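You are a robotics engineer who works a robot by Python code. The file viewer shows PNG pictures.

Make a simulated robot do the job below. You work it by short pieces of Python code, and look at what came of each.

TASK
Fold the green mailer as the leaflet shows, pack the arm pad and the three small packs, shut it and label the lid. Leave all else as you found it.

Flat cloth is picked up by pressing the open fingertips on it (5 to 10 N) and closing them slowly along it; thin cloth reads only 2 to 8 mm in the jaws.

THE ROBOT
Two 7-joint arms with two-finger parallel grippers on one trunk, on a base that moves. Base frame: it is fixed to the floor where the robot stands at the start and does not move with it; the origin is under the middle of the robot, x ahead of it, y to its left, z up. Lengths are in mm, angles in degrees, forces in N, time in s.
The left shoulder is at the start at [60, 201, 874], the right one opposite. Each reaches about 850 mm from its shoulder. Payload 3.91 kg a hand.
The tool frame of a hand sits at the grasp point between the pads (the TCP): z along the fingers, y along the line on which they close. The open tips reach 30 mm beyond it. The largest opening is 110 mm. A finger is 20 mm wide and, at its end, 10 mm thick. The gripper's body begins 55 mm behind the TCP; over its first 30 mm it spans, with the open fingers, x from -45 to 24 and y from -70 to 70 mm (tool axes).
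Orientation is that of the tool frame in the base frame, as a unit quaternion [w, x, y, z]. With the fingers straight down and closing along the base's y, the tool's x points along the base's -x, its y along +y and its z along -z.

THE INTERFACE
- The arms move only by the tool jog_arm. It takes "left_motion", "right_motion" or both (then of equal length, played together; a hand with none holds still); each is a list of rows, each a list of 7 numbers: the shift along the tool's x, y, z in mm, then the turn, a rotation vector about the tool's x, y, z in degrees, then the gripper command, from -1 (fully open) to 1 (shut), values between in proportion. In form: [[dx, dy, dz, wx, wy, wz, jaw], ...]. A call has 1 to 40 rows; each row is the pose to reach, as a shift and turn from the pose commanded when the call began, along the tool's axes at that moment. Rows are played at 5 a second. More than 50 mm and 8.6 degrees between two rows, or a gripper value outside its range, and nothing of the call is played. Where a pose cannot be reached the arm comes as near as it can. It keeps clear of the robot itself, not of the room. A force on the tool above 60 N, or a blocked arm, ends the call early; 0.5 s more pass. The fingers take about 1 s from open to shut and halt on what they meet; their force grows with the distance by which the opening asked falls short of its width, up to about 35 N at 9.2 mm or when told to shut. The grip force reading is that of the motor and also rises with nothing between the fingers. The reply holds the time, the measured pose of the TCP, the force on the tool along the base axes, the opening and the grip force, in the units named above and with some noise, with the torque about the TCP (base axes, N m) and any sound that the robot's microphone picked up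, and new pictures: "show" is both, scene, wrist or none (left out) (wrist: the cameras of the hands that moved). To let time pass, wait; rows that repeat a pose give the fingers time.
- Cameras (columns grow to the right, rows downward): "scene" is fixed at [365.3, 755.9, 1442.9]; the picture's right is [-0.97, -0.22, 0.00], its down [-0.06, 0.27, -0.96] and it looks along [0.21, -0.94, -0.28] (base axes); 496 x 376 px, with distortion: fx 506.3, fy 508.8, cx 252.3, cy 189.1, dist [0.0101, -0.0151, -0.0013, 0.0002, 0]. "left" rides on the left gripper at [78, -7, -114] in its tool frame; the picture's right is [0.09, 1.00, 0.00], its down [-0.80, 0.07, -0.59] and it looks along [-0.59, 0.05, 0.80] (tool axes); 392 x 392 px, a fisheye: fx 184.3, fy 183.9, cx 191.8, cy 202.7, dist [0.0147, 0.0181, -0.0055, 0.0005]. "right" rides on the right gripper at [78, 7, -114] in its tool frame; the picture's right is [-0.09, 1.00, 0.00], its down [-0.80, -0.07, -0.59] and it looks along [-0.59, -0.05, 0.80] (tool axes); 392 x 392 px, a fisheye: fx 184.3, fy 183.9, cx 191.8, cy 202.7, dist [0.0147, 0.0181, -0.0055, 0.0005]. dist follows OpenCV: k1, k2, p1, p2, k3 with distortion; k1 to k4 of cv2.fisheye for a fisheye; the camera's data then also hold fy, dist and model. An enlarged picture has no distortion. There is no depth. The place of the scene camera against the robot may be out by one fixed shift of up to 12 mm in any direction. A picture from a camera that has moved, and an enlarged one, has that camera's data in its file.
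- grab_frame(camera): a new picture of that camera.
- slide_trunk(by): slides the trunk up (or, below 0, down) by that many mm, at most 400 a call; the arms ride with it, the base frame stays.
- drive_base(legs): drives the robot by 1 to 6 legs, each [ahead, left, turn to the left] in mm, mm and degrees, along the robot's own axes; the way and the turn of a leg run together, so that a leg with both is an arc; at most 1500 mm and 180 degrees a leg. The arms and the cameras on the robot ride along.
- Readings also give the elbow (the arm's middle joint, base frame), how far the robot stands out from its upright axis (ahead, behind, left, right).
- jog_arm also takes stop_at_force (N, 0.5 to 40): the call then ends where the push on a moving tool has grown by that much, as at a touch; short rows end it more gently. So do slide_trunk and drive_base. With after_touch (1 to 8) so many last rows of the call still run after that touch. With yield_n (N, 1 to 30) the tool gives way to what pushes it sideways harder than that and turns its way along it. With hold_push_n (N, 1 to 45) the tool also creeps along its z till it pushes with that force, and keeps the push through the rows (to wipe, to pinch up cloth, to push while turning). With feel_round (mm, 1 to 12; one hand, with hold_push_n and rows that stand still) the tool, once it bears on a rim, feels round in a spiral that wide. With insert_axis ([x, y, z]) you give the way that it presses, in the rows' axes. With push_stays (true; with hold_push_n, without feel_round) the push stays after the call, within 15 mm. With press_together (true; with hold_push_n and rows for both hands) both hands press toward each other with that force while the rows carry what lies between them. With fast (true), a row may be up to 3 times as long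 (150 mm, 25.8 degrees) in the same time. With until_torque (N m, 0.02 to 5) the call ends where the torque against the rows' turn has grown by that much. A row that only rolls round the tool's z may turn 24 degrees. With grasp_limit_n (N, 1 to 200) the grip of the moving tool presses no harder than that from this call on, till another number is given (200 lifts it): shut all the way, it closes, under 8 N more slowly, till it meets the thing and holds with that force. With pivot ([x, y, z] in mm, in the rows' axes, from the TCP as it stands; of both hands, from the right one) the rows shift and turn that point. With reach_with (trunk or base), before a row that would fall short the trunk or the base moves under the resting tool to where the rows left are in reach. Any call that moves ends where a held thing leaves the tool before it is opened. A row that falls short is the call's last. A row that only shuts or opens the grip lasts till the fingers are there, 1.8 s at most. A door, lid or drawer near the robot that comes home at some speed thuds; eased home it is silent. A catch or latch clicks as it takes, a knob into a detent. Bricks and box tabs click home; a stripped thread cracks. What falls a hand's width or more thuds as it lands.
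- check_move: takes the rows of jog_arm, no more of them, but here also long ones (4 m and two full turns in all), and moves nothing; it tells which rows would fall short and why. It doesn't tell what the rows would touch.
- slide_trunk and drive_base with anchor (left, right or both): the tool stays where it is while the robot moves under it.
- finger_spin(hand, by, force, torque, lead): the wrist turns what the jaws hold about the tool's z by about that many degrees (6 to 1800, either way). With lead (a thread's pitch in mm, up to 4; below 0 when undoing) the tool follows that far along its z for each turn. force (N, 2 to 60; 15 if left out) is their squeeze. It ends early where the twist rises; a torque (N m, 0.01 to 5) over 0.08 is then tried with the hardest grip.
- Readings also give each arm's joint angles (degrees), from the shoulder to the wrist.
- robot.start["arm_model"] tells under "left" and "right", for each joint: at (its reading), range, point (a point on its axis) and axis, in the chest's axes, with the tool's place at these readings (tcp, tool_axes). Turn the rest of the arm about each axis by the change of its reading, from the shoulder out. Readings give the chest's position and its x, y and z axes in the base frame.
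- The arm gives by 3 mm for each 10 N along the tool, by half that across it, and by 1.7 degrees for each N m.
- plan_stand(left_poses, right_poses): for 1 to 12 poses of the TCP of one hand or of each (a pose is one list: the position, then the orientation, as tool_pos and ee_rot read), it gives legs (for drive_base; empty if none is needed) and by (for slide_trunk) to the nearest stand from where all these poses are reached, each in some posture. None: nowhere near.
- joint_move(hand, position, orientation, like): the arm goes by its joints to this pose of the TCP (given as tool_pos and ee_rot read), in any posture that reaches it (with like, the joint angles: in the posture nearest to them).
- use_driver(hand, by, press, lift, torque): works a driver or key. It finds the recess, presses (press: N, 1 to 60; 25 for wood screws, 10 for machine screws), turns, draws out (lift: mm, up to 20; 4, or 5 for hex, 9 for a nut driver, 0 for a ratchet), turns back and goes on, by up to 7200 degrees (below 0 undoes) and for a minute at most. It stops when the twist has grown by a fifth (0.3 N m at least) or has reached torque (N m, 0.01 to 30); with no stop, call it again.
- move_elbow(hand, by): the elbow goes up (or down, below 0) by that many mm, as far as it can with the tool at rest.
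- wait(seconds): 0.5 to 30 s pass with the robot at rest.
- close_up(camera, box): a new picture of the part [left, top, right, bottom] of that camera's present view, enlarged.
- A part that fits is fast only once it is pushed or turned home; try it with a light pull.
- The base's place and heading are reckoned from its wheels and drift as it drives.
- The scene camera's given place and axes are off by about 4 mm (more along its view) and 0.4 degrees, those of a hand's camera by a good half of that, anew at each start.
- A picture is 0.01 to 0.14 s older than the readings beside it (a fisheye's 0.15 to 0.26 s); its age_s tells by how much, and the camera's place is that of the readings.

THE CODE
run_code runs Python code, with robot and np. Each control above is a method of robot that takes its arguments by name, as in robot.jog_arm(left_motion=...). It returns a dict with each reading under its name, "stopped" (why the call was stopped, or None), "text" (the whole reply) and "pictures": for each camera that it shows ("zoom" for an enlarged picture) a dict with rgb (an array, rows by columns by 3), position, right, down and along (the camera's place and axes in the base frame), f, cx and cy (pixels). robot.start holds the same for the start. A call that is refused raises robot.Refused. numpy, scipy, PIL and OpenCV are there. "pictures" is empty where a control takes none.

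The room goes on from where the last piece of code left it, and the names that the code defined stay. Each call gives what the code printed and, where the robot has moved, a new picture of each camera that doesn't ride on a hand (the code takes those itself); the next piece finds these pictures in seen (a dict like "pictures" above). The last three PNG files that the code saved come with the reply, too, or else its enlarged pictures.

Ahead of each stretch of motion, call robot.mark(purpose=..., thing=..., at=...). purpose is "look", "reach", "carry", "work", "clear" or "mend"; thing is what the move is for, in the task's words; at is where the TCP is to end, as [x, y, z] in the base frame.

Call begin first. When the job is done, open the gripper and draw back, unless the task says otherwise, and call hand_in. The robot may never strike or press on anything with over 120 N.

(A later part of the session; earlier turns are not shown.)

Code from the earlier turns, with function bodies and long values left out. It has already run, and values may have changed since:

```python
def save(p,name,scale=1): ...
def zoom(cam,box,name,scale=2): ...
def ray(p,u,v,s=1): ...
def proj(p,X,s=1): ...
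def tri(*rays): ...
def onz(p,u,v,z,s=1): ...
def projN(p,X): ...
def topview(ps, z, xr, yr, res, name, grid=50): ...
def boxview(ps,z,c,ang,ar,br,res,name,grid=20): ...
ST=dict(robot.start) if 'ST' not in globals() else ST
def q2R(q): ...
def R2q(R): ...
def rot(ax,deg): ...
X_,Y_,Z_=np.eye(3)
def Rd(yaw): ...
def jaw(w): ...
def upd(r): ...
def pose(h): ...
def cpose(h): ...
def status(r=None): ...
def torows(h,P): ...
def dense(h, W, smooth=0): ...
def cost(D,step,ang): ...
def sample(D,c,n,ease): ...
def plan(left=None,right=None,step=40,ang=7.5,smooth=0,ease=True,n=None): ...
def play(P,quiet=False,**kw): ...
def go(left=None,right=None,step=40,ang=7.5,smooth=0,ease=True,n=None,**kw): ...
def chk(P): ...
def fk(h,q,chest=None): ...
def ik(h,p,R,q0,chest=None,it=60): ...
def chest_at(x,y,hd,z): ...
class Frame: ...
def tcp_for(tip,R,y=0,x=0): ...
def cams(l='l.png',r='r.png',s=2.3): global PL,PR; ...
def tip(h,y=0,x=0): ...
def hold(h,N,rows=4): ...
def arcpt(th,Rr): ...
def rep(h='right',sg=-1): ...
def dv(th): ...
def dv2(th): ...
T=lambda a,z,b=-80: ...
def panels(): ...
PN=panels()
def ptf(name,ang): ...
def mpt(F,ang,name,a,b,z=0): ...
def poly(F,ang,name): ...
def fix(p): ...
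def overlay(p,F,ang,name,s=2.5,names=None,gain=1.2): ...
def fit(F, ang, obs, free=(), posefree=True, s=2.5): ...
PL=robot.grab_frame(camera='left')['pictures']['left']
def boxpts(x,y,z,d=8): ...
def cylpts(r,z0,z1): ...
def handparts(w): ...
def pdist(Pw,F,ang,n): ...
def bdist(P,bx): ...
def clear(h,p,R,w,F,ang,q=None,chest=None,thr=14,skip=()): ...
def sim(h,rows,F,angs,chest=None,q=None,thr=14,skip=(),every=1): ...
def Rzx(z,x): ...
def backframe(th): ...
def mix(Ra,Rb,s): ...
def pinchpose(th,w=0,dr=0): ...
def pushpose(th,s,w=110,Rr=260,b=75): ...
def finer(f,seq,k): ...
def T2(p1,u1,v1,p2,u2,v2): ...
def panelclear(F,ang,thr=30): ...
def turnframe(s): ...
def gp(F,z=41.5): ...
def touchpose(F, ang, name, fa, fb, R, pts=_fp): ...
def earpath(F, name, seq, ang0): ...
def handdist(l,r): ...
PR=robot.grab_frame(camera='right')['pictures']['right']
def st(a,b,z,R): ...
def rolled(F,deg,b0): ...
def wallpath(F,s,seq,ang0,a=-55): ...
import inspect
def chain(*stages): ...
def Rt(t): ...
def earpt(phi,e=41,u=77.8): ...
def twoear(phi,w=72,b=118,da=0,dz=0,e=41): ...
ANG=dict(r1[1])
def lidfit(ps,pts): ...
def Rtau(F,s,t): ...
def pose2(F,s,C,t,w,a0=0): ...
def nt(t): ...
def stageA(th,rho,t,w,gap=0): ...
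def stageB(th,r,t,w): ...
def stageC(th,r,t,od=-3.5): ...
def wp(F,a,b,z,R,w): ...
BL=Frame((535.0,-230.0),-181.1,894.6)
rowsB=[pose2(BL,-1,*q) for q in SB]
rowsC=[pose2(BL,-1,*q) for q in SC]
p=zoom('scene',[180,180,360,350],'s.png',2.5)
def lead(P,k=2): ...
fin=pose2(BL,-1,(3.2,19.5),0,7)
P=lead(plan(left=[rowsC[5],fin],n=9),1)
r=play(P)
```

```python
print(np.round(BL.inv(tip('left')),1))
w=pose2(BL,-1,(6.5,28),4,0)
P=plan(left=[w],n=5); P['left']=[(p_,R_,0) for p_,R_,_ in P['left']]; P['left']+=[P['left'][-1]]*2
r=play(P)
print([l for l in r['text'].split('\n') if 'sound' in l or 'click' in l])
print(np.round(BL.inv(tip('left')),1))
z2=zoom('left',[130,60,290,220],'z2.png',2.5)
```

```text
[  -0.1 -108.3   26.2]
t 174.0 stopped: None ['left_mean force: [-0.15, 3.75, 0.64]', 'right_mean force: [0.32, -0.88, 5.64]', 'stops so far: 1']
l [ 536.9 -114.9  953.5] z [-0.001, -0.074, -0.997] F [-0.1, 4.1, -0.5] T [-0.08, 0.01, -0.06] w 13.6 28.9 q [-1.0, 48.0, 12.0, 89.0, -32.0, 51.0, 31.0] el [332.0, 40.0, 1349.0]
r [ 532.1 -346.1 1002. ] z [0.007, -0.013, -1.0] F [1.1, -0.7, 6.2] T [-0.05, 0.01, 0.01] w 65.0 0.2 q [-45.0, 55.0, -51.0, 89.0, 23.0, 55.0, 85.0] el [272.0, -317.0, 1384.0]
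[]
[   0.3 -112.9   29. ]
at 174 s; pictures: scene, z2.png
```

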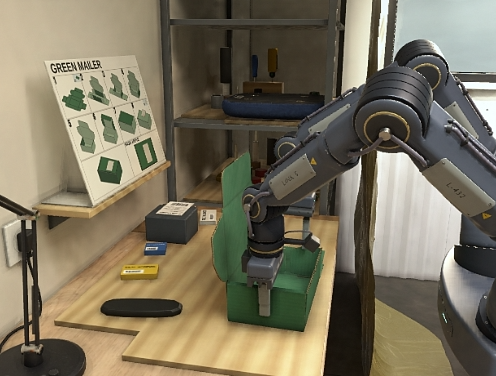

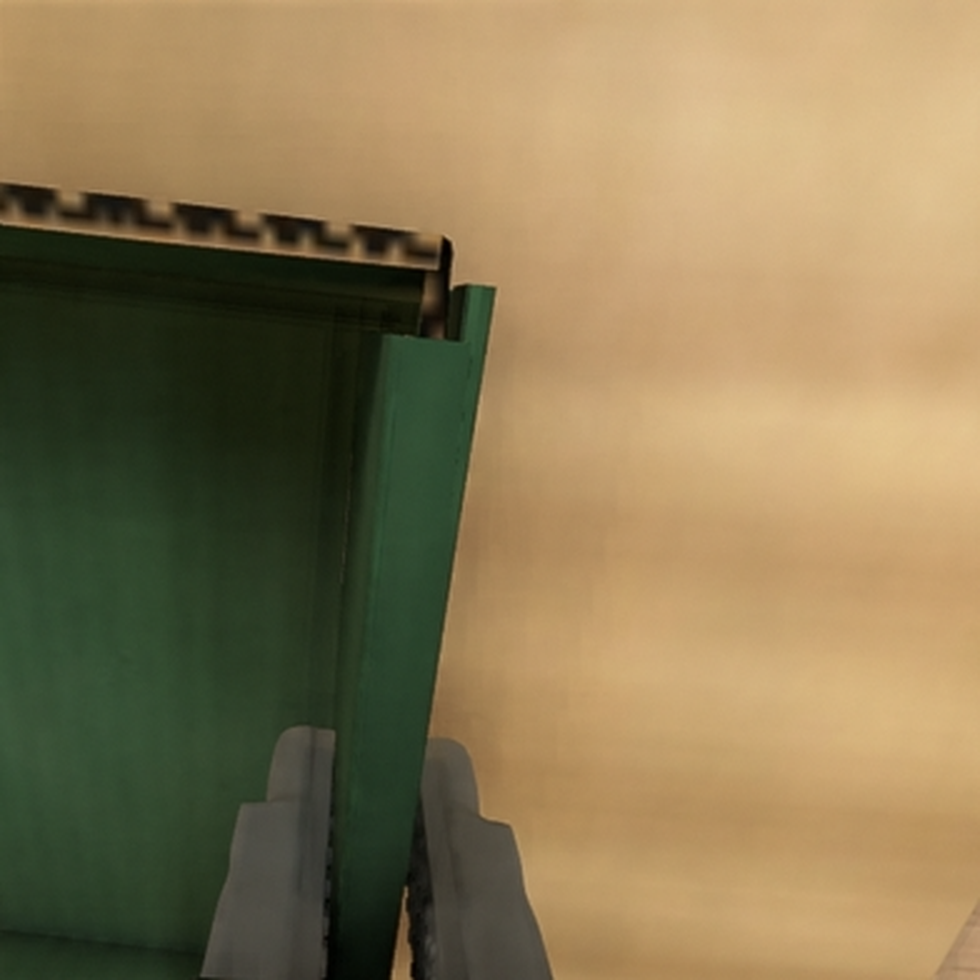

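```python
w=pose2(BL,-1,(4.3,24),0,0)
P=plan(left=[w],n=6); P['left']+=[P['left'][-1]]*2
r=play(P)
print([l for l in r['text'].split('\n') if 'sound' in l or 'click' in l])
print(np.round(BL.inv(tip('left')),1))
z2=zoom('left',[130,60,290,220],'z2.png',2.5)
print(r['text'][600:])
```

```text
t 175.8 stopped: None ['left_mean force: [-1.49, 2.55, 6.5]', 'right_mean force: [0.56, -0.28, 6.1]', 'stops so far: 1']
l [ 538.1 -115.5  952.1] z [-0.0, -0.002, -1.0] F [-1.4, 2.9, 6.6] T [0.14, 0.02, 0.01] w 8.7 34.9 q [-5.0, 49.0, 9.0, 88.0, -35.0, 52.0, 34.0] el [335.0, 23.0, 1350.0]
r [ 531.7 -346.  1001.9] z [0.007, -0.01, -1.0] F [1.2, -0.4, 5.3] T [-0.02, -0.02, 0.03] w 65.0 0.1 q [-45.0, 55.0, -51.0, 89.0, 23.0, 55.0, 85.0] el [276.0, -316.0, 1385.0]
[]
[  -0.9 -114.5   27.5]
2, 54.8, 85.3]
right_elbow: [276.2, -316.3, 1385.3]
left joints allow a turn about the tool's z of: [220.0, -190.0]
trunk travel left (down, up): [-579.0, 11.0]
robot x, y, heading: [17.0, -228.6, -0.1]
stands out: [575.0, 287.0, 328.0, 298.0]
chest position: [20.5, -230.4, 1136.4]
chest axes: [[1.0, -0.0019, -0.0016], [0.0019, 1.0, -0.0005], [0.0016, 0.0005, 1.0]]
stops so far: 1
at 176 s; pictures: scene, z2.png
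```

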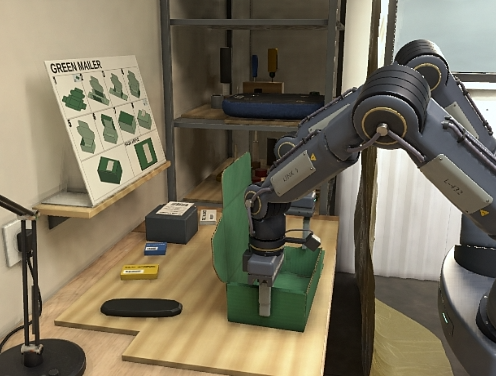

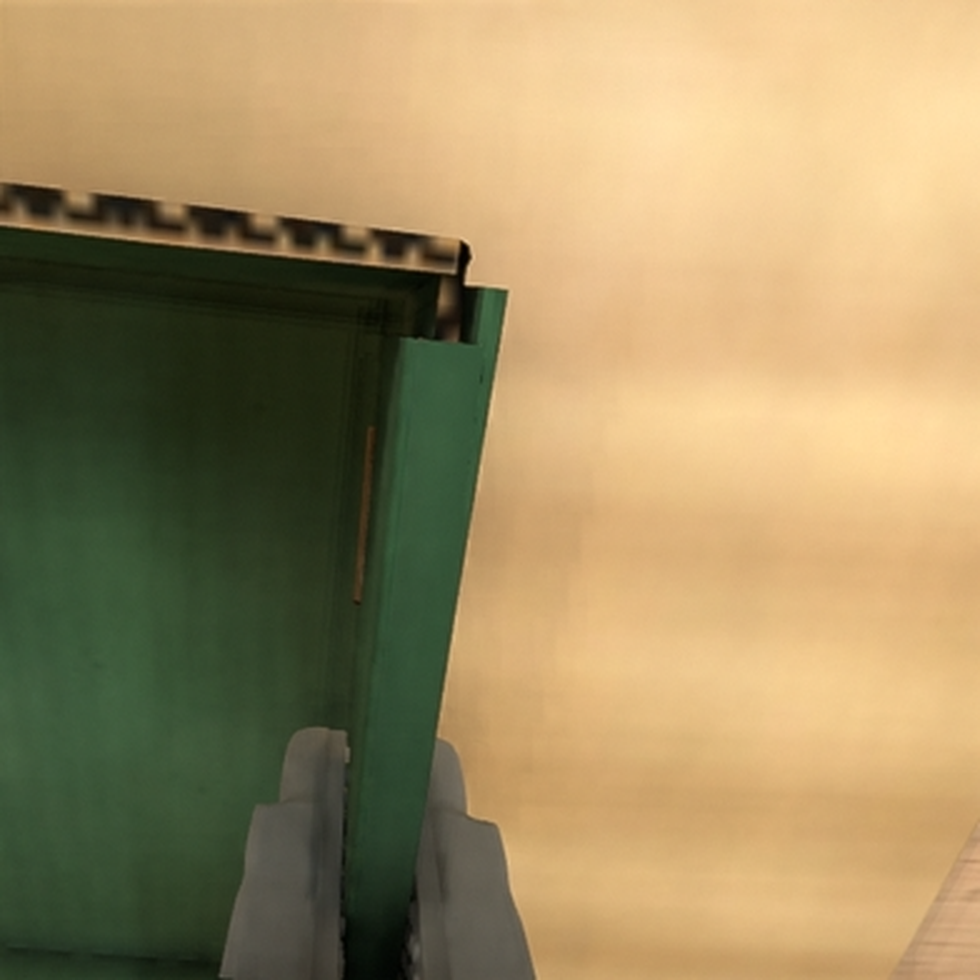

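```python
print([ (k,v) for k,v in ST.items() if not k.startswith(('left','right','pictures','text'))])
z2=zoom('left',[165,100,230,165],'z2.png',2.5)
z1=zoom('right',[100,0,300,80],'z1.png',2.5)
p=zoom('scene',[215,265,325,345],'s.png',2.5)
```

```text
[('stopped', None), ('time', 175.8), ('trunk travel left (down, up)', [-579.0, 11.0]), ('robot x, y, heading', [17.0, -228.6, -0.1]), ('stands out', [575.0, 287.0, 328.0, 298.0]), ('chest position', [20.5, -230.4, 1136.4]), ('chest axes', [[1.0, -0.0019, -0.0016], [0.0019, 1.0, -0.0005], [0.0016, 0.0005, 1.0]]), ('arm_model', {'left': {'at': [-50.02, 34.77, 4.4, 52.53, -14.95, 108.66, 51.19], 'range': [[-129.0, 129.0], [-84.0, 118.0], [-147.0, 147.0], [2.0, 152.0], [-164.0, 164.0], [-115.0, 115.0], [-172.0, 172.0]], 'point': [[59.2, 147.0, -151.1], [59.0, 202.3, 0.1], [96.1, 189.4, 93.6], [182.5, 159.1, 311.7], [241.8, 85.5, 343.9], [367.7, -70.9, 412.3], [367.8, -71.1, 342.3]], 'axis': [[-0.001, 0.3439, 0.939], [0.7665, 0.6034, -0.2201], [-0.3654, 0.1278, -0.9221], [0.8048, 0.5411, -0.2439], [-0.5936, 0.7374, -0.3224], [0.779, 0.6271, 0.0002], [-0.0018, 0.0019, 1.0]], 'slides': [False, False, False, False, False, False, False], 'tcp': [368.1, -71.3, 207.3], 'tool_axes': [[-1.0, -0.0004, -0.0018], [-0.0004, 1.0, -0.0019], [0.0018, -0.0019, -1.0]]}, 'right': {'at': [-8.58, -7.36, -12.17, 69.26, -23.85, 114.67, -14.19], 'range': [[-129.0, 129.0], [-84.0, 118.0], [-147.0, 147.0], [2.0, 152.0], [-164.0, 164.0], [-115.0, 115.0], [-172.0, 172.0]], 'point': [[59.2, -145.4, -150.7], [59.0, -200.5, 0.5], [46.1, -236.7, 94.3], [15.8, -321.2, 313.3], [103.8, -343.4, 355.0], [290.6, -390.6, 443.8], [290.6, -390.7, 373.8]], 'axis': [[0.001, 0.3419, -0.9398], [-0.1496, 0.9292, 0.3379], [-0.1278, -0.3571, 0.9253], [0.0604, 0.9284, 0.3666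], [0.8806, -0.2225, 0.4185], [0.2453, 0.9694, -0.0006], [0.0009, -0.0009, -1.0]], 'slides': [False, False, False, False, False, False, False], 'tcp': [290.8, -390.8, 238.8], 'tool_axes': [[-1.0, 0.0001, -0.0009], [0.0001, 1.0, -0.0009], [0.0009, -0.0009, -1.0]]}}), ('stopped in row 6 (left hand)', "the force on the tool changed by as much as was asked; the commanded pose now lies on the row's line, as far along as the tool got"), ('stopped in row 6 (right hand)', "the force on the tool changed by as much as was asked; the commanded pose now lies on the row's line, as far along as the tool got"), ('stops so far', 1), ('stopped in row 14 (right hand)', 'the arm was blocked (hand on something outside); the commanded pose is now the measured one')]
at 176 s; pictures: z2.png, z1.png, s.png
```

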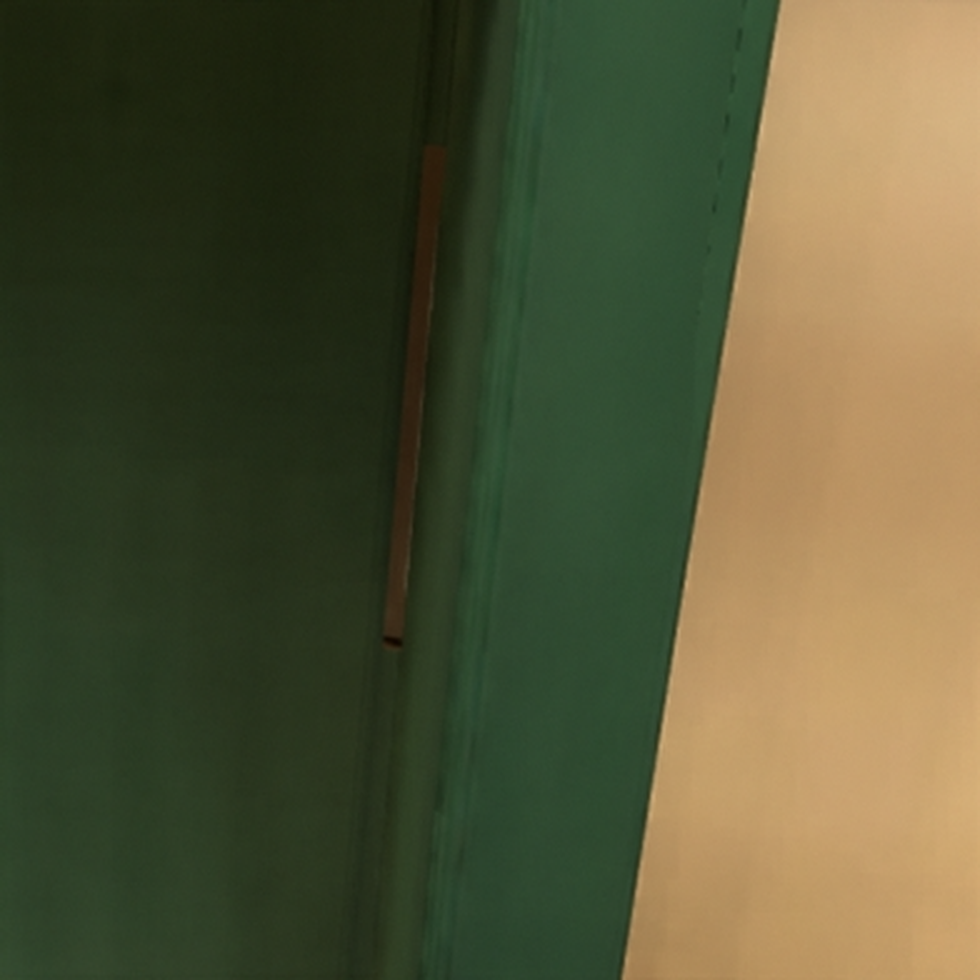

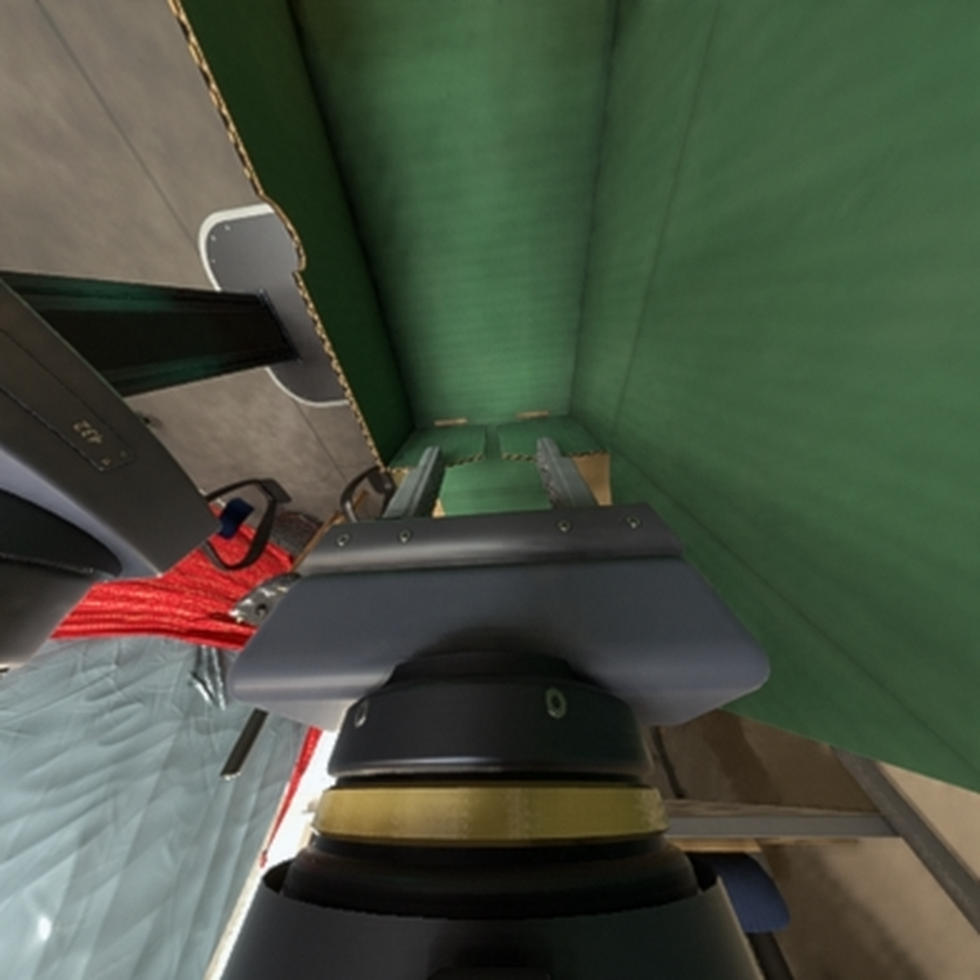

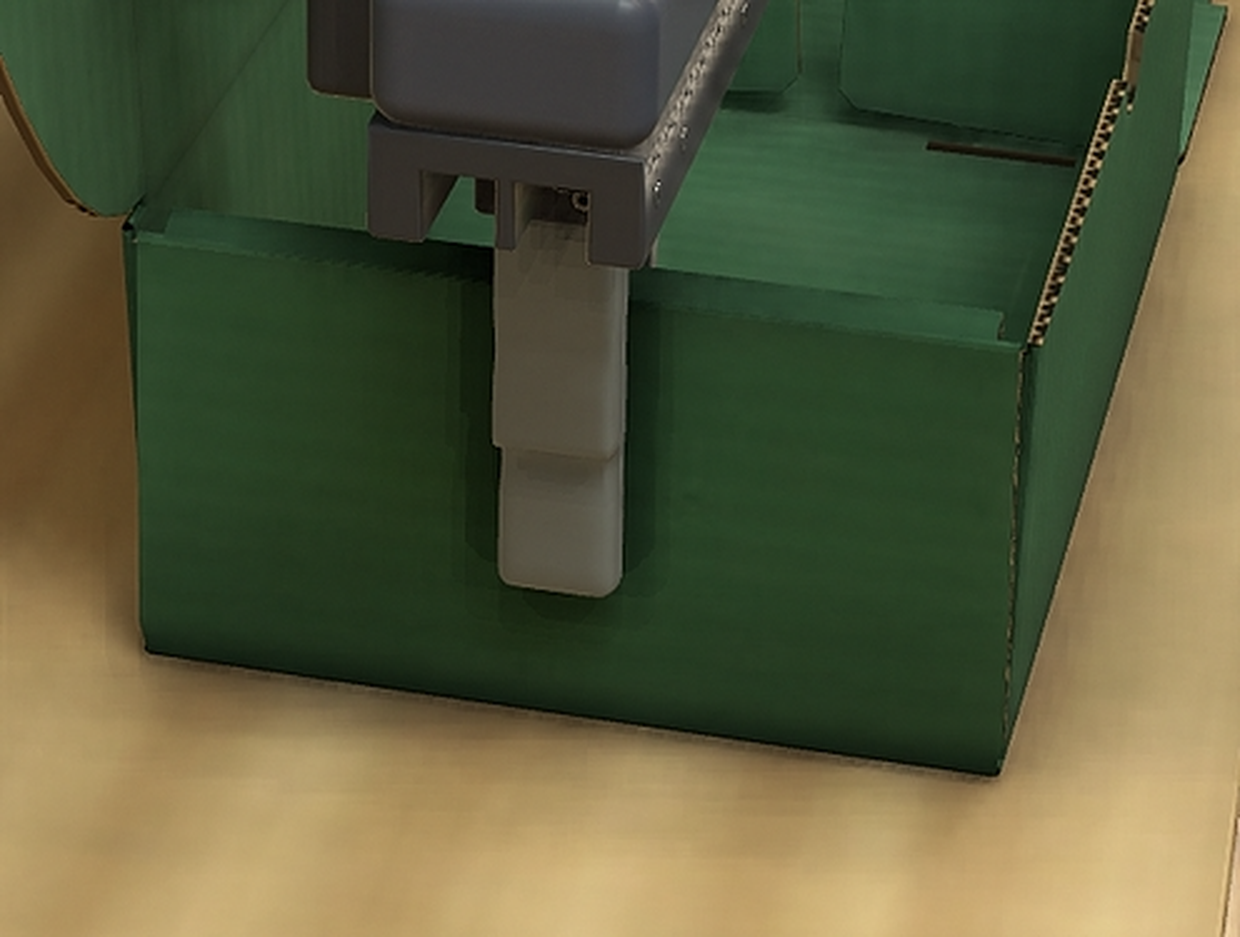

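```python
KNOWN=('time','left_','right_','left joints','right joints','trunk','robot x','stands','chest','stops so far')
def extra(r):
    e=[l for l in r['text'].split('\n') if l.strip() and not l.startswith(KNOWN)]
    print('EXTRA',e)
w=pose2(BL,-1,(4.0,9),0,0)
P=plan(left=[w],n=8); P['left']+=[P['left'][-1]]*2
r=play(P,grasp_limit_n=15); extra(r)
print(np.round(BL.inv(tip('left')),1))
z2=zoom('left',[130,60,290,220],'z2.png',2.5)
p=zoom('scene',[215,265,325,345],'s.png',2.5)
```

```text
t 177.9 stopped: None ['left_mean force: [-1.92, 2.6, 22.5]', 'right_mean force: [0.46, 0.5, 6.03]', 'heard: click, click', 'stops so far: 1']
l [ 538.6 -116.5  944.4] z [0.008, 0.002, -1.0] F [-0.8, 3.1, 22.1] T [0.1, -0.03, 0.0] w 9.4 16.2 q [-5.0, 50.0, 9.0, 88.0, -35.0, 51.0, 34.0] el [339.0, 22.0, 1345.0]
r [ 531.7 -346.1 1001.9] z [0.007, -0.01, -1.0] F [0.9, 0.6, 6.6] T [-0.02, 0.04, -0.04] w 65.0 0.0 q [-45.0, 55.0, -51.0, 88.0, 23.0, 55.0, 85.0] el [278.0, -317.0, 1384.0]
EXTRA ['heard: click, click']
[  -1.7 -113.6   19.8]
at 178 s; pictures: scene, z2.png, s.png
```

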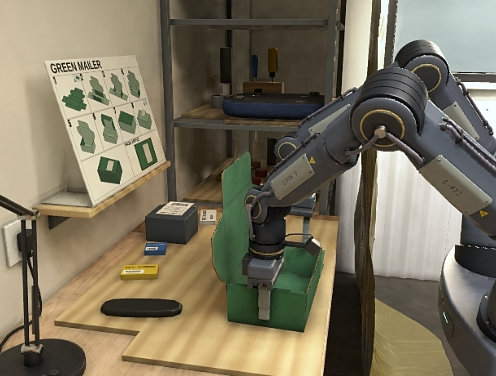

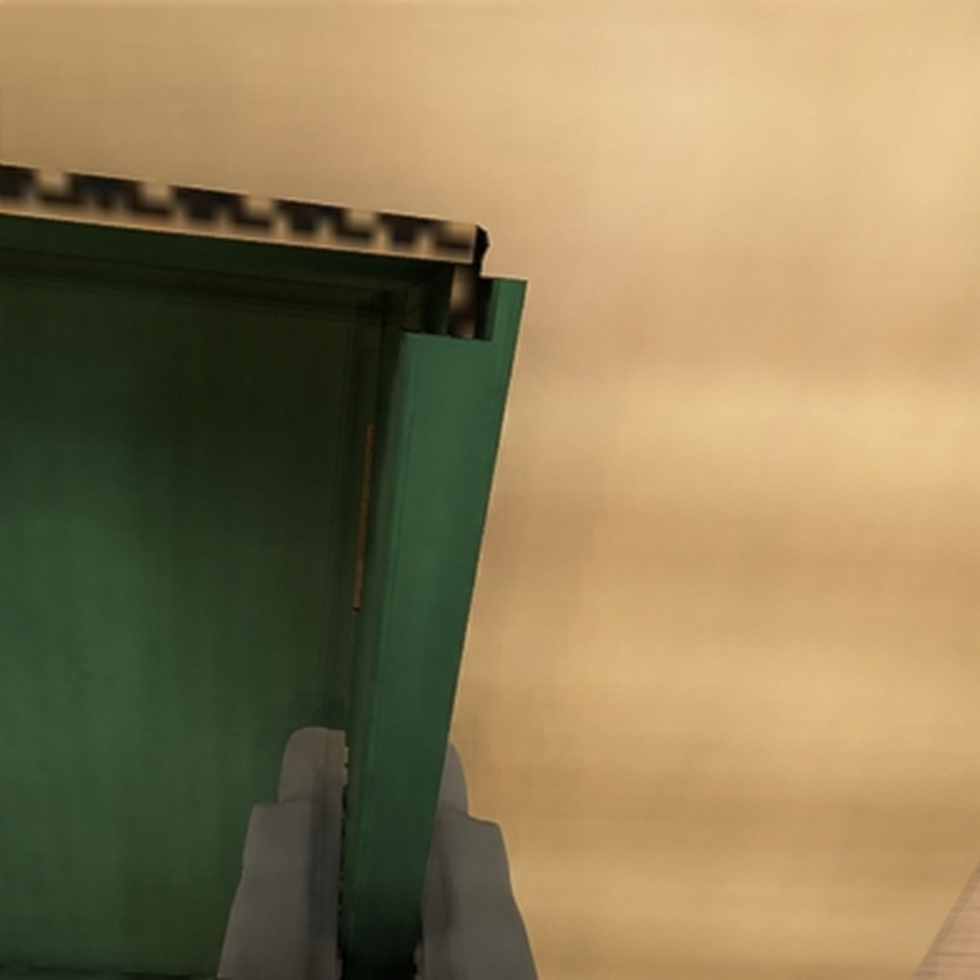

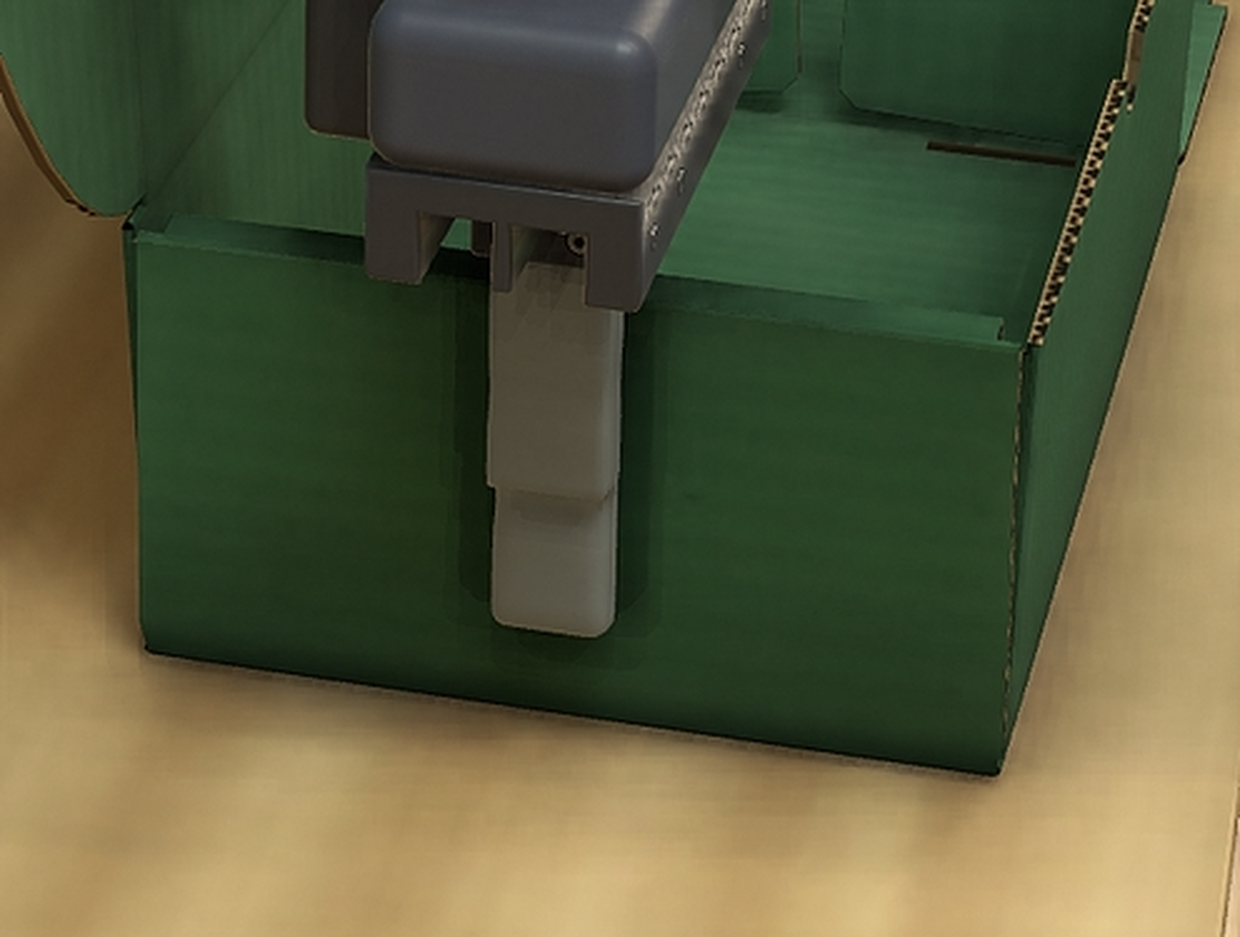

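```python
ANG.update(outR=90,spineR=90,inR=90,front=86,back=85.5,earfR=90,earbR=90,earfL=87,earbL=87,lid=-1.5)
BR=Frame((535.5,-227.0),-181.0,894.6)
import copy
def armpts(h,q):
    o=fk(h,q,None) if False else None
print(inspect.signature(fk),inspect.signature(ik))
for dy in (0,60):
  F_=Frame((535.5,-227.0+dy),-181.0,894.6)
  for t0 in (42,34):
    G,Q,o=rolled(F_,5,-122)
    print('dy',dy,'tilt',t0,'tip',np.round(F_.inv(mpt(G,ANG,'inL',0,286)),1))
    Rh=Rtau(F_,1,t0); pr,Rr=cpose('right')
    Wt=[wp(F_,0,122,104,Rr,50),wp(F_,0,200,104,mix(Rr,Rh,0.45),10),wp(F_,0,285,70,mix(Rr,Rh,0.9),0),wp(F_,0,302,34,Rh,0),wp(F_,0,278,14,Rh,0)]
    rows=plan(right=Wt,step=35,smooth=8)['right']
    sim('right',rows,G,ANG,every=3,thr=70,skip=list(PN)+['table'])
```

```text
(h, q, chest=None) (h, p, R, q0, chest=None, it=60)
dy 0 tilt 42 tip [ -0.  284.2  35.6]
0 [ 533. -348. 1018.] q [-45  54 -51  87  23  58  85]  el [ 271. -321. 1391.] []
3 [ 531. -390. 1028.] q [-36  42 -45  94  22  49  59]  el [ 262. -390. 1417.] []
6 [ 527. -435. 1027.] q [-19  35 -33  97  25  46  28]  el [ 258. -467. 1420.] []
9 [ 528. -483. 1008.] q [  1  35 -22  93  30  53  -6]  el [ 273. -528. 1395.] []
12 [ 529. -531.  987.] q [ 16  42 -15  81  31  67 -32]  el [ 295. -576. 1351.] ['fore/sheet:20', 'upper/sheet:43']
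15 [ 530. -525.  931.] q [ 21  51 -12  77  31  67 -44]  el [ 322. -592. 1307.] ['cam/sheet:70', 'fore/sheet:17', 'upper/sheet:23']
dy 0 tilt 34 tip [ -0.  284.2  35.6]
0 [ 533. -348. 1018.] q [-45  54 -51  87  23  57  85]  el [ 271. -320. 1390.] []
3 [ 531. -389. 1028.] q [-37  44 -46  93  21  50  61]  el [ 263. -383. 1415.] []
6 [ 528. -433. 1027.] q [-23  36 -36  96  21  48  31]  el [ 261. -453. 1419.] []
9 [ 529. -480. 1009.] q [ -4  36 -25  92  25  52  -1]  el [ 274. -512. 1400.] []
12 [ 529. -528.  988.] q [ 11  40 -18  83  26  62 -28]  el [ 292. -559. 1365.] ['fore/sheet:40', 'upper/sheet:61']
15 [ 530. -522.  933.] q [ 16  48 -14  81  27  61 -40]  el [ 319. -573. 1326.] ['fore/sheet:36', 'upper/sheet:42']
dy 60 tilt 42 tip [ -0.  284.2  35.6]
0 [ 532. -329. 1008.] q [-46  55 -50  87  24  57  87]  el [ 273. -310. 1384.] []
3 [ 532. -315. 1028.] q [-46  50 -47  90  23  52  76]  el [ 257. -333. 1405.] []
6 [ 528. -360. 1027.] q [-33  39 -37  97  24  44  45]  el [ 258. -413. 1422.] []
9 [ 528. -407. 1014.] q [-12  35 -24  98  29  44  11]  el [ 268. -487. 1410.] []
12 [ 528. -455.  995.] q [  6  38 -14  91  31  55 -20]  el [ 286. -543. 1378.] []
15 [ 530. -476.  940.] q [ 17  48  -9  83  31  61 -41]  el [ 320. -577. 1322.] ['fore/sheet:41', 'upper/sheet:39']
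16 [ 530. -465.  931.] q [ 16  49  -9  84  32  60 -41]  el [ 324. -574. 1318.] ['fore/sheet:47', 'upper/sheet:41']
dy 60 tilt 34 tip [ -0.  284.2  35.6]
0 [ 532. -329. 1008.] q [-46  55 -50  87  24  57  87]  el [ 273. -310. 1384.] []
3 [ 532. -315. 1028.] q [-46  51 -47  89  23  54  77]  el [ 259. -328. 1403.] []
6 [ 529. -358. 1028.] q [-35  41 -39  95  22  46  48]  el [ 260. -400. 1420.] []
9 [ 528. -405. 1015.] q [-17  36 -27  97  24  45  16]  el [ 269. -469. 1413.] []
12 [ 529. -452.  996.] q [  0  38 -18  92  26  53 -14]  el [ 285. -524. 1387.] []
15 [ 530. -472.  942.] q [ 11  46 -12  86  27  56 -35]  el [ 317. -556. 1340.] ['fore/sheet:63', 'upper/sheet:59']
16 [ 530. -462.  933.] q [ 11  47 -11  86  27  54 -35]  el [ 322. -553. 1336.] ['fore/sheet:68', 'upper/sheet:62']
at 178 s; pictures: none, as the robot has not moved
```

```python
print({k:(v if k!='rgb' else v.shape) for k,v in PR.items()})
def fakecam(h,p,R,ref,refpose):
    p0,R0=refpose; c=dict(ref); Q=R@R0.T
    c['position']=p+Q@(np.array(ref['position'])-p0)
    for k in('right','down','along'): c[k]=Q@np.array(ref[k])
    return c
cams(None,None); rp=pose('right')
Bo=Frame((533.7,-225.8),-181.4,894.6)
c1=fakecam('right',np.array([406.7,-416,1016.2]),Rtau(Bo,1,29.4),PR,rp)
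Bo2=Frame((536,-230.2),-180.62,894.6)
c2=fakecam('right',np.array([415.3,-403.8,944]),Rtau(Bo2,1,29.4),PR,rp)
c3=fakecam('right',np.array([474.7,-311.8,943.3]),Rtau(Bo2,1,33.4),PR,rp)
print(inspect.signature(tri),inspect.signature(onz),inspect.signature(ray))
for nm,a,b in [('tape',(575,300),(592,312)),('plier tip',(358,370),(356,380)),('plier handle',(458,324),(466,330)),('screwdriver',(668,279),(686,285)),('shelf corner',(250,335),(243,345))]:
    try: print(nm,tri([(c1,a[0]/2.5,a[1]/2.5),(c2,b[0]/2.5,b[1]/2.5)]))
    except Exception as e: print(nm,e)
for z in (0,100,200,300,400):
    print(z,'plate',[np.round(onz(c1,u/2.5,v/2.5,z)).tolist() for u,v in[(250,204),(350,186),(440,165)]],'shelf',[np.round(onz(c1,u/2.5,v/2.5,z)).tolist() for u,v in[(255,335),(450,274),(650,243)]])
```

```text
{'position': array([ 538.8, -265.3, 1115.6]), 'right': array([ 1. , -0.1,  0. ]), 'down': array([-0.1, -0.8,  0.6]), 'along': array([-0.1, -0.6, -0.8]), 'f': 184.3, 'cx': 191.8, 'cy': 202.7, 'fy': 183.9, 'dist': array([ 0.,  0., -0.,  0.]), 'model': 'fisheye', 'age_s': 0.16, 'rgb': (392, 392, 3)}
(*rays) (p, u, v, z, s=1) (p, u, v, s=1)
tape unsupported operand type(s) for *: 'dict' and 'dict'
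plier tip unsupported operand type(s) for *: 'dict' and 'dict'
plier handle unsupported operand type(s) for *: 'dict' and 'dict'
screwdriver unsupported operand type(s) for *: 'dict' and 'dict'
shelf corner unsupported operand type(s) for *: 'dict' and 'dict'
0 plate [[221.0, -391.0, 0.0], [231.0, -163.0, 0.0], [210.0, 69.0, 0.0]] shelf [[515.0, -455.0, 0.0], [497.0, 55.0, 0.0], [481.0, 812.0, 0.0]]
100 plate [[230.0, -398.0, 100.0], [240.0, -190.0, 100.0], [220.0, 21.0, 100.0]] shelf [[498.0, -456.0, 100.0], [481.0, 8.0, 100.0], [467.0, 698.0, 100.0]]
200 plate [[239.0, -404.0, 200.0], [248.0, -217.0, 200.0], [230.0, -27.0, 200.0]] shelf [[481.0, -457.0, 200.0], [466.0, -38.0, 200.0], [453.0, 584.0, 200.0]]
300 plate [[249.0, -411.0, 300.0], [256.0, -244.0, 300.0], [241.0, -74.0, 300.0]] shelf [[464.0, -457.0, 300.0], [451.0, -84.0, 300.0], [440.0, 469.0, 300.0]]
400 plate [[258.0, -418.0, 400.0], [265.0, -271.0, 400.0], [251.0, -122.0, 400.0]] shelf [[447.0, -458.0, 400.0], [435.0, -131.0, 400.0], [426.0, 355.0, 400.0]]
at 178 s; pictures: none, as the robot has not moved
```

```python
BR=Frame((535.5,-226.6),-181.0,894.6)
pl0,Rl0=pose('left'); Rl0=cpose('left')[1]; pl0=pl0+np.array([0,0.5,-1.0])
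G,Q,o=rolled(BR,5.5,-122)
oL=pl0-Z_*(pl0[2]-892.3)+Y_*5.5
wl=(oL+Q@(pl0-oL)+Z_*1.0,Q@Rl0,0)
print(np.round(BR.inv(mpt(G,ANG,'inL',0,286)),1))
SA_R=[stageA(*q) for q in [(13.5,151,36,0,4),(24,150,37,0),(38,148,38,3),(54,151,36,22),(66,154,33,42),(78,156,31,58),(89,157,30,64)]]
for q in SA_R: print(np.round(q[0],1),q[1:])
rA=[pose2(BR,1,*q) for q in SA_R]; Rh=rA[0][1]; pr,Rr=cpose('right')
Wt=[wp(BR,0,121,106,Rr,60),wp(BR,0,160,128,mix(Rr,Rh,0.25),30),wp(BR,0,235,112,mix(Rr,Rh,0.62),4),wp(BR,0,296,72,mix(Rr,Rh,0.93),0),wp(BR,0,303,42,Rh,0)]
P=chain(dict(left=[(pl0,Rl0,0)],right=Wt[:1],n=3),dict(left=[wl],right=Wt[1:],step=30,smooth=8))
print(len(P['right']))
sim('right',P['right']+rA[:4],G,ANG,every=2,thr=45,skip=['base','outL','spineL','earfL','earbL','table'])
```

```text
[ -0.  283.9  39.1]
[-159.6   10. ] (36, 0)
[-149.7   44.5] (37, 0)
[-129.9   78.6] (38, 3)
[-107.6  108.5] (36, 22)
[-90.7 122.9] (33, 42)
[-68.1 132. ] (31, 58)
[-41.4 135.9] (30, 64)
18
0 [ 532. -346. 1009.] q [-44  54 -51  88  23  56  85]  el [ 274. -319. 1388.] ['f+/back:38', 'f+/lid:39', 'f+/flapL:38', 'f-/front:35', 'body/lid:33', 'body/flapL:33']
2 [ 533. -348. 1031.] q [-45  53 -52  87  22  59  86]  el [ 266. -322. 1395.] ['f+/back:43', 'f+/lid:43', 'f+/flapL:40', 'f-/front:43', 'body/lid:34', 'body/tuck:43', 'body/flapL:34']
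4 [ 532. -367. 1040.] q [-43  47 -49  90  21  55  73]  el [ 258. -354. 1411.] ['body/flapL:36']
6 [ 530. -393. 1051.] q [-37  40 -45  93  20  52  56]  el [ 250. -399. 1426.] ['body/flapL:41']
8 [ 529. -426. 1044.] q [-26  35 -38  95  21  50  36]  el [ 252. -445. 1426.] []
10 [ 528. -459. 1037.] q [-14  33 -32  94  24  51  15]  el [ 257. -485. 1418.] []
12 [ 528. -491. 1022.] q [ -3  35 -26  91  27  56  -6]  el [ 269. -519. 1401.] []
14 [ 529. -523. 1002.] q [  8  39 -21  85  28  62 -24]  el [ 286. -549. 1375.] ['f+/inL:43', 'f-/inL:37', 'fore/sheet:45']
16 [ 530. -544.  972.] q [ 15  44 -17  79  28  68 -38]  el [ 306. -573. 1342.] ['f+/inL:18', 'f-/inL:18', 'fore/sheet:24', 'upper/sheet:44']
18 [ 530. -524.  929.] q [ 16  49 -15  80  29  63 -42]  el [ 324. -574. 1320.] ['f+/inL:0', 'f-/inL:9', 'fore/sheet:34', 'upper/sheet:41']
20 [ 531. -495.  997.] q [ 11  42 -15  82  29  67 -36]  el [ 298. -558. 1359.] ['f+/inL:44', 'f-/inL:35']
21 [ 531. -472. 1027.] q [  6  38 -16  84  27  66 -31]  el [ 284. -542. 1380.] []
at 178 s; pictures: none, as the robot has not moved
```

```python
DY=70
BR=Frame((535.5,-226.6+DY),-181.0,894.6); BR0=Frame((535.5,-226.6),-181.0,894.6)
G,Q,o=rolled(BR,5.5,-122)
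pl1=pl0+Y_*DY
wl=(oL+Y_*DY+Q@(pl0-oL)+Z_*1.0,Q@Rl0,0)
rA=[pose2(BR,1,*q) for q in SA_R]; Rh=rA[0][1]
Wt=[wp(BR0,0,121,106,Rr,60),wp(BR0,0,150,128,mix(Rr,Rh,0.25),30),wp(BR0,0,195,118,mix(Rr,Rh,0.62),4),wp(BR,0,298,80,mix(Rr,Rh,0.93),0),wp(BR,0,304,44,Rh,0)]
P=chain(dict(left=[(pl0,Rl0,0)],right=Wt[:1],n=3),dict(left=[wl],right=Wt[1:],step=30,smooth=8))
print(len(P['right']))
for i,(l,rr) in enumerate(zip(P['left'],P['right'])):
    s_=np.clip((l[0][1]-pl0[1])/(wl[0][1]-pl0[1]),0,1); Gi=rolled(Frame((535.5,-226.6+DY*s_),-181,894.6),5.5*s_,-122)[0]
    print(i,clear('right',*rr,Gi,ANG,thr=18),end=' | ')
robot.mark(purpose='reach',thing='green mailer: right side wall',at=np.round(rA[0][0],0).tolist())
r=play(P); extra(r)
cams(None,None); overlay(PR,G,ANG,'or.png'); overlay(PL,G,ANG,'ol.png')
```

```text
18
0 ['f+/earbL:3', 'f-/earfL:3'] | 1 ['f+/earbL:13', 'f-/earfL:14'] | 2 [] | 3 [] | 4 [] | 5 [] | 6 [] | 7 [] | 8 [] | 9 [] | 10 [] | 11 [] | 12 [] | 13 [] | 14 [] | 15 [] | 16 [] | 17 ['f+/inL:14', 'f-/inL:17'] | t 182.5 stopped: None ['stops so far: 1']
l [537.5 -42.4 945.4] z [-0.005, -0.094, -0.996] F [-0.2, 0.5, -0.8] T [0.11, 0.01, 0.03] w 9.3 15.5 q [9.0, 46.0, 13.0, 90.0, -32.0, 50.0, 21.0] el [320.0, 85.0, 1345.0]
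r [ 528.4 -478.1  963.7] z [0.008, 0.583, -0.813] F [-0.2, -0.9, 0.2] T [0.01, 0.0, -0.01] w 0.0 25.0 q [10.0, 44.0, -15.0, 86.0, 29.0, 60.0, -37.0] el [309.0, -552.0, 1350.0]
EXTRA []
at 183 s; pictures: scene, or.png, ol.png
```

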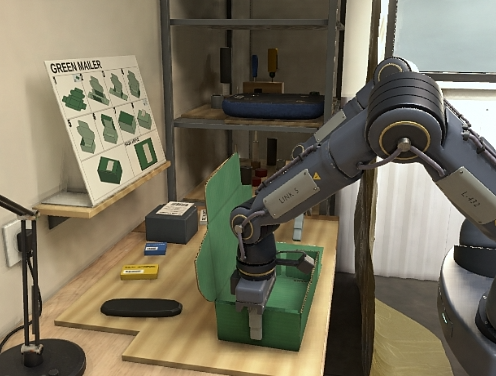

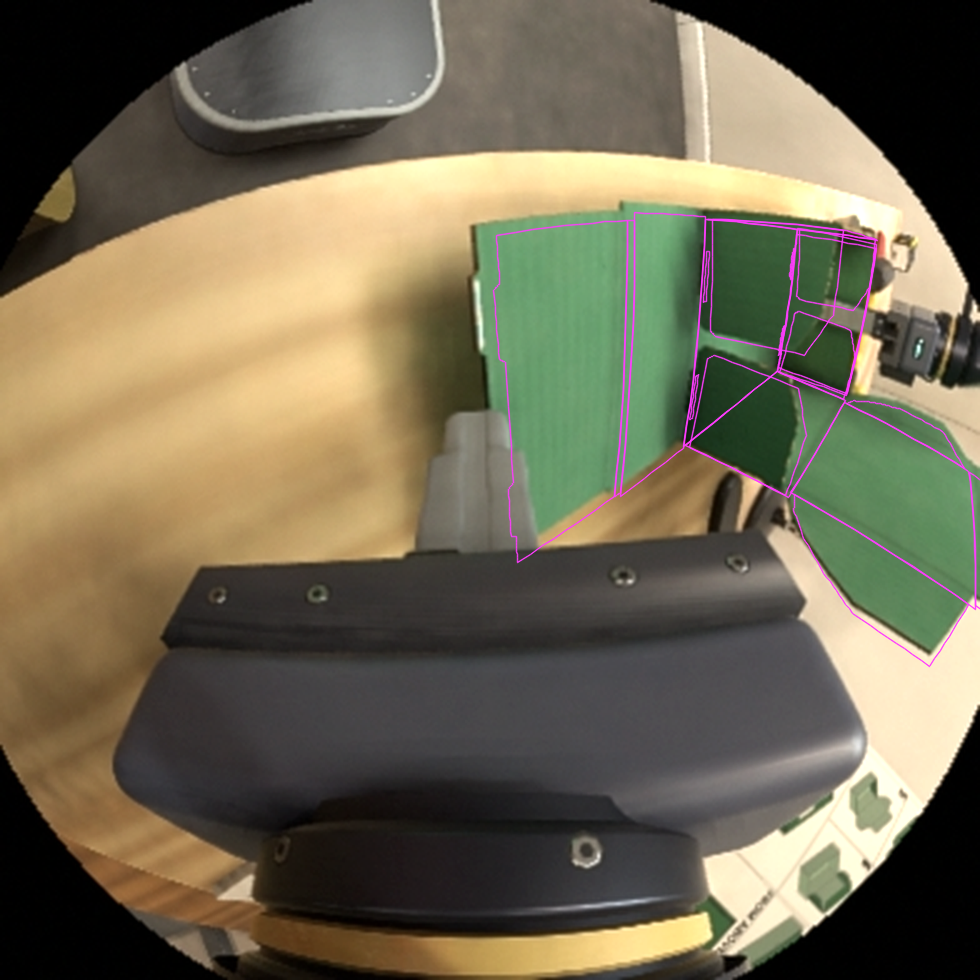

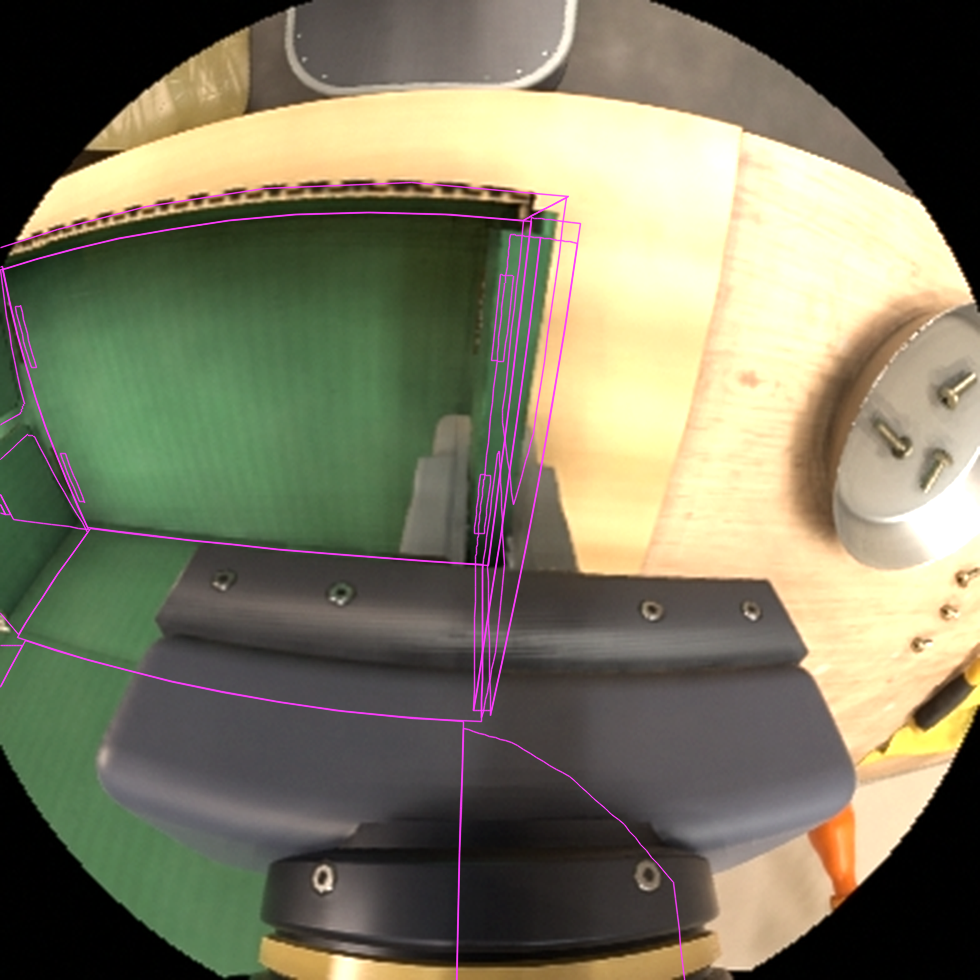

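```python
z1=zoom('right',[175,65,355,245],'z1.png',2.5)
p=zoom('scene',[190,200,340,360],'s.png',2.5); ps=fix(p); overlay(ps,G,ANG,'os.png')
```

```text
at 183 s; pictures: z1.png, s.png, os.png
```

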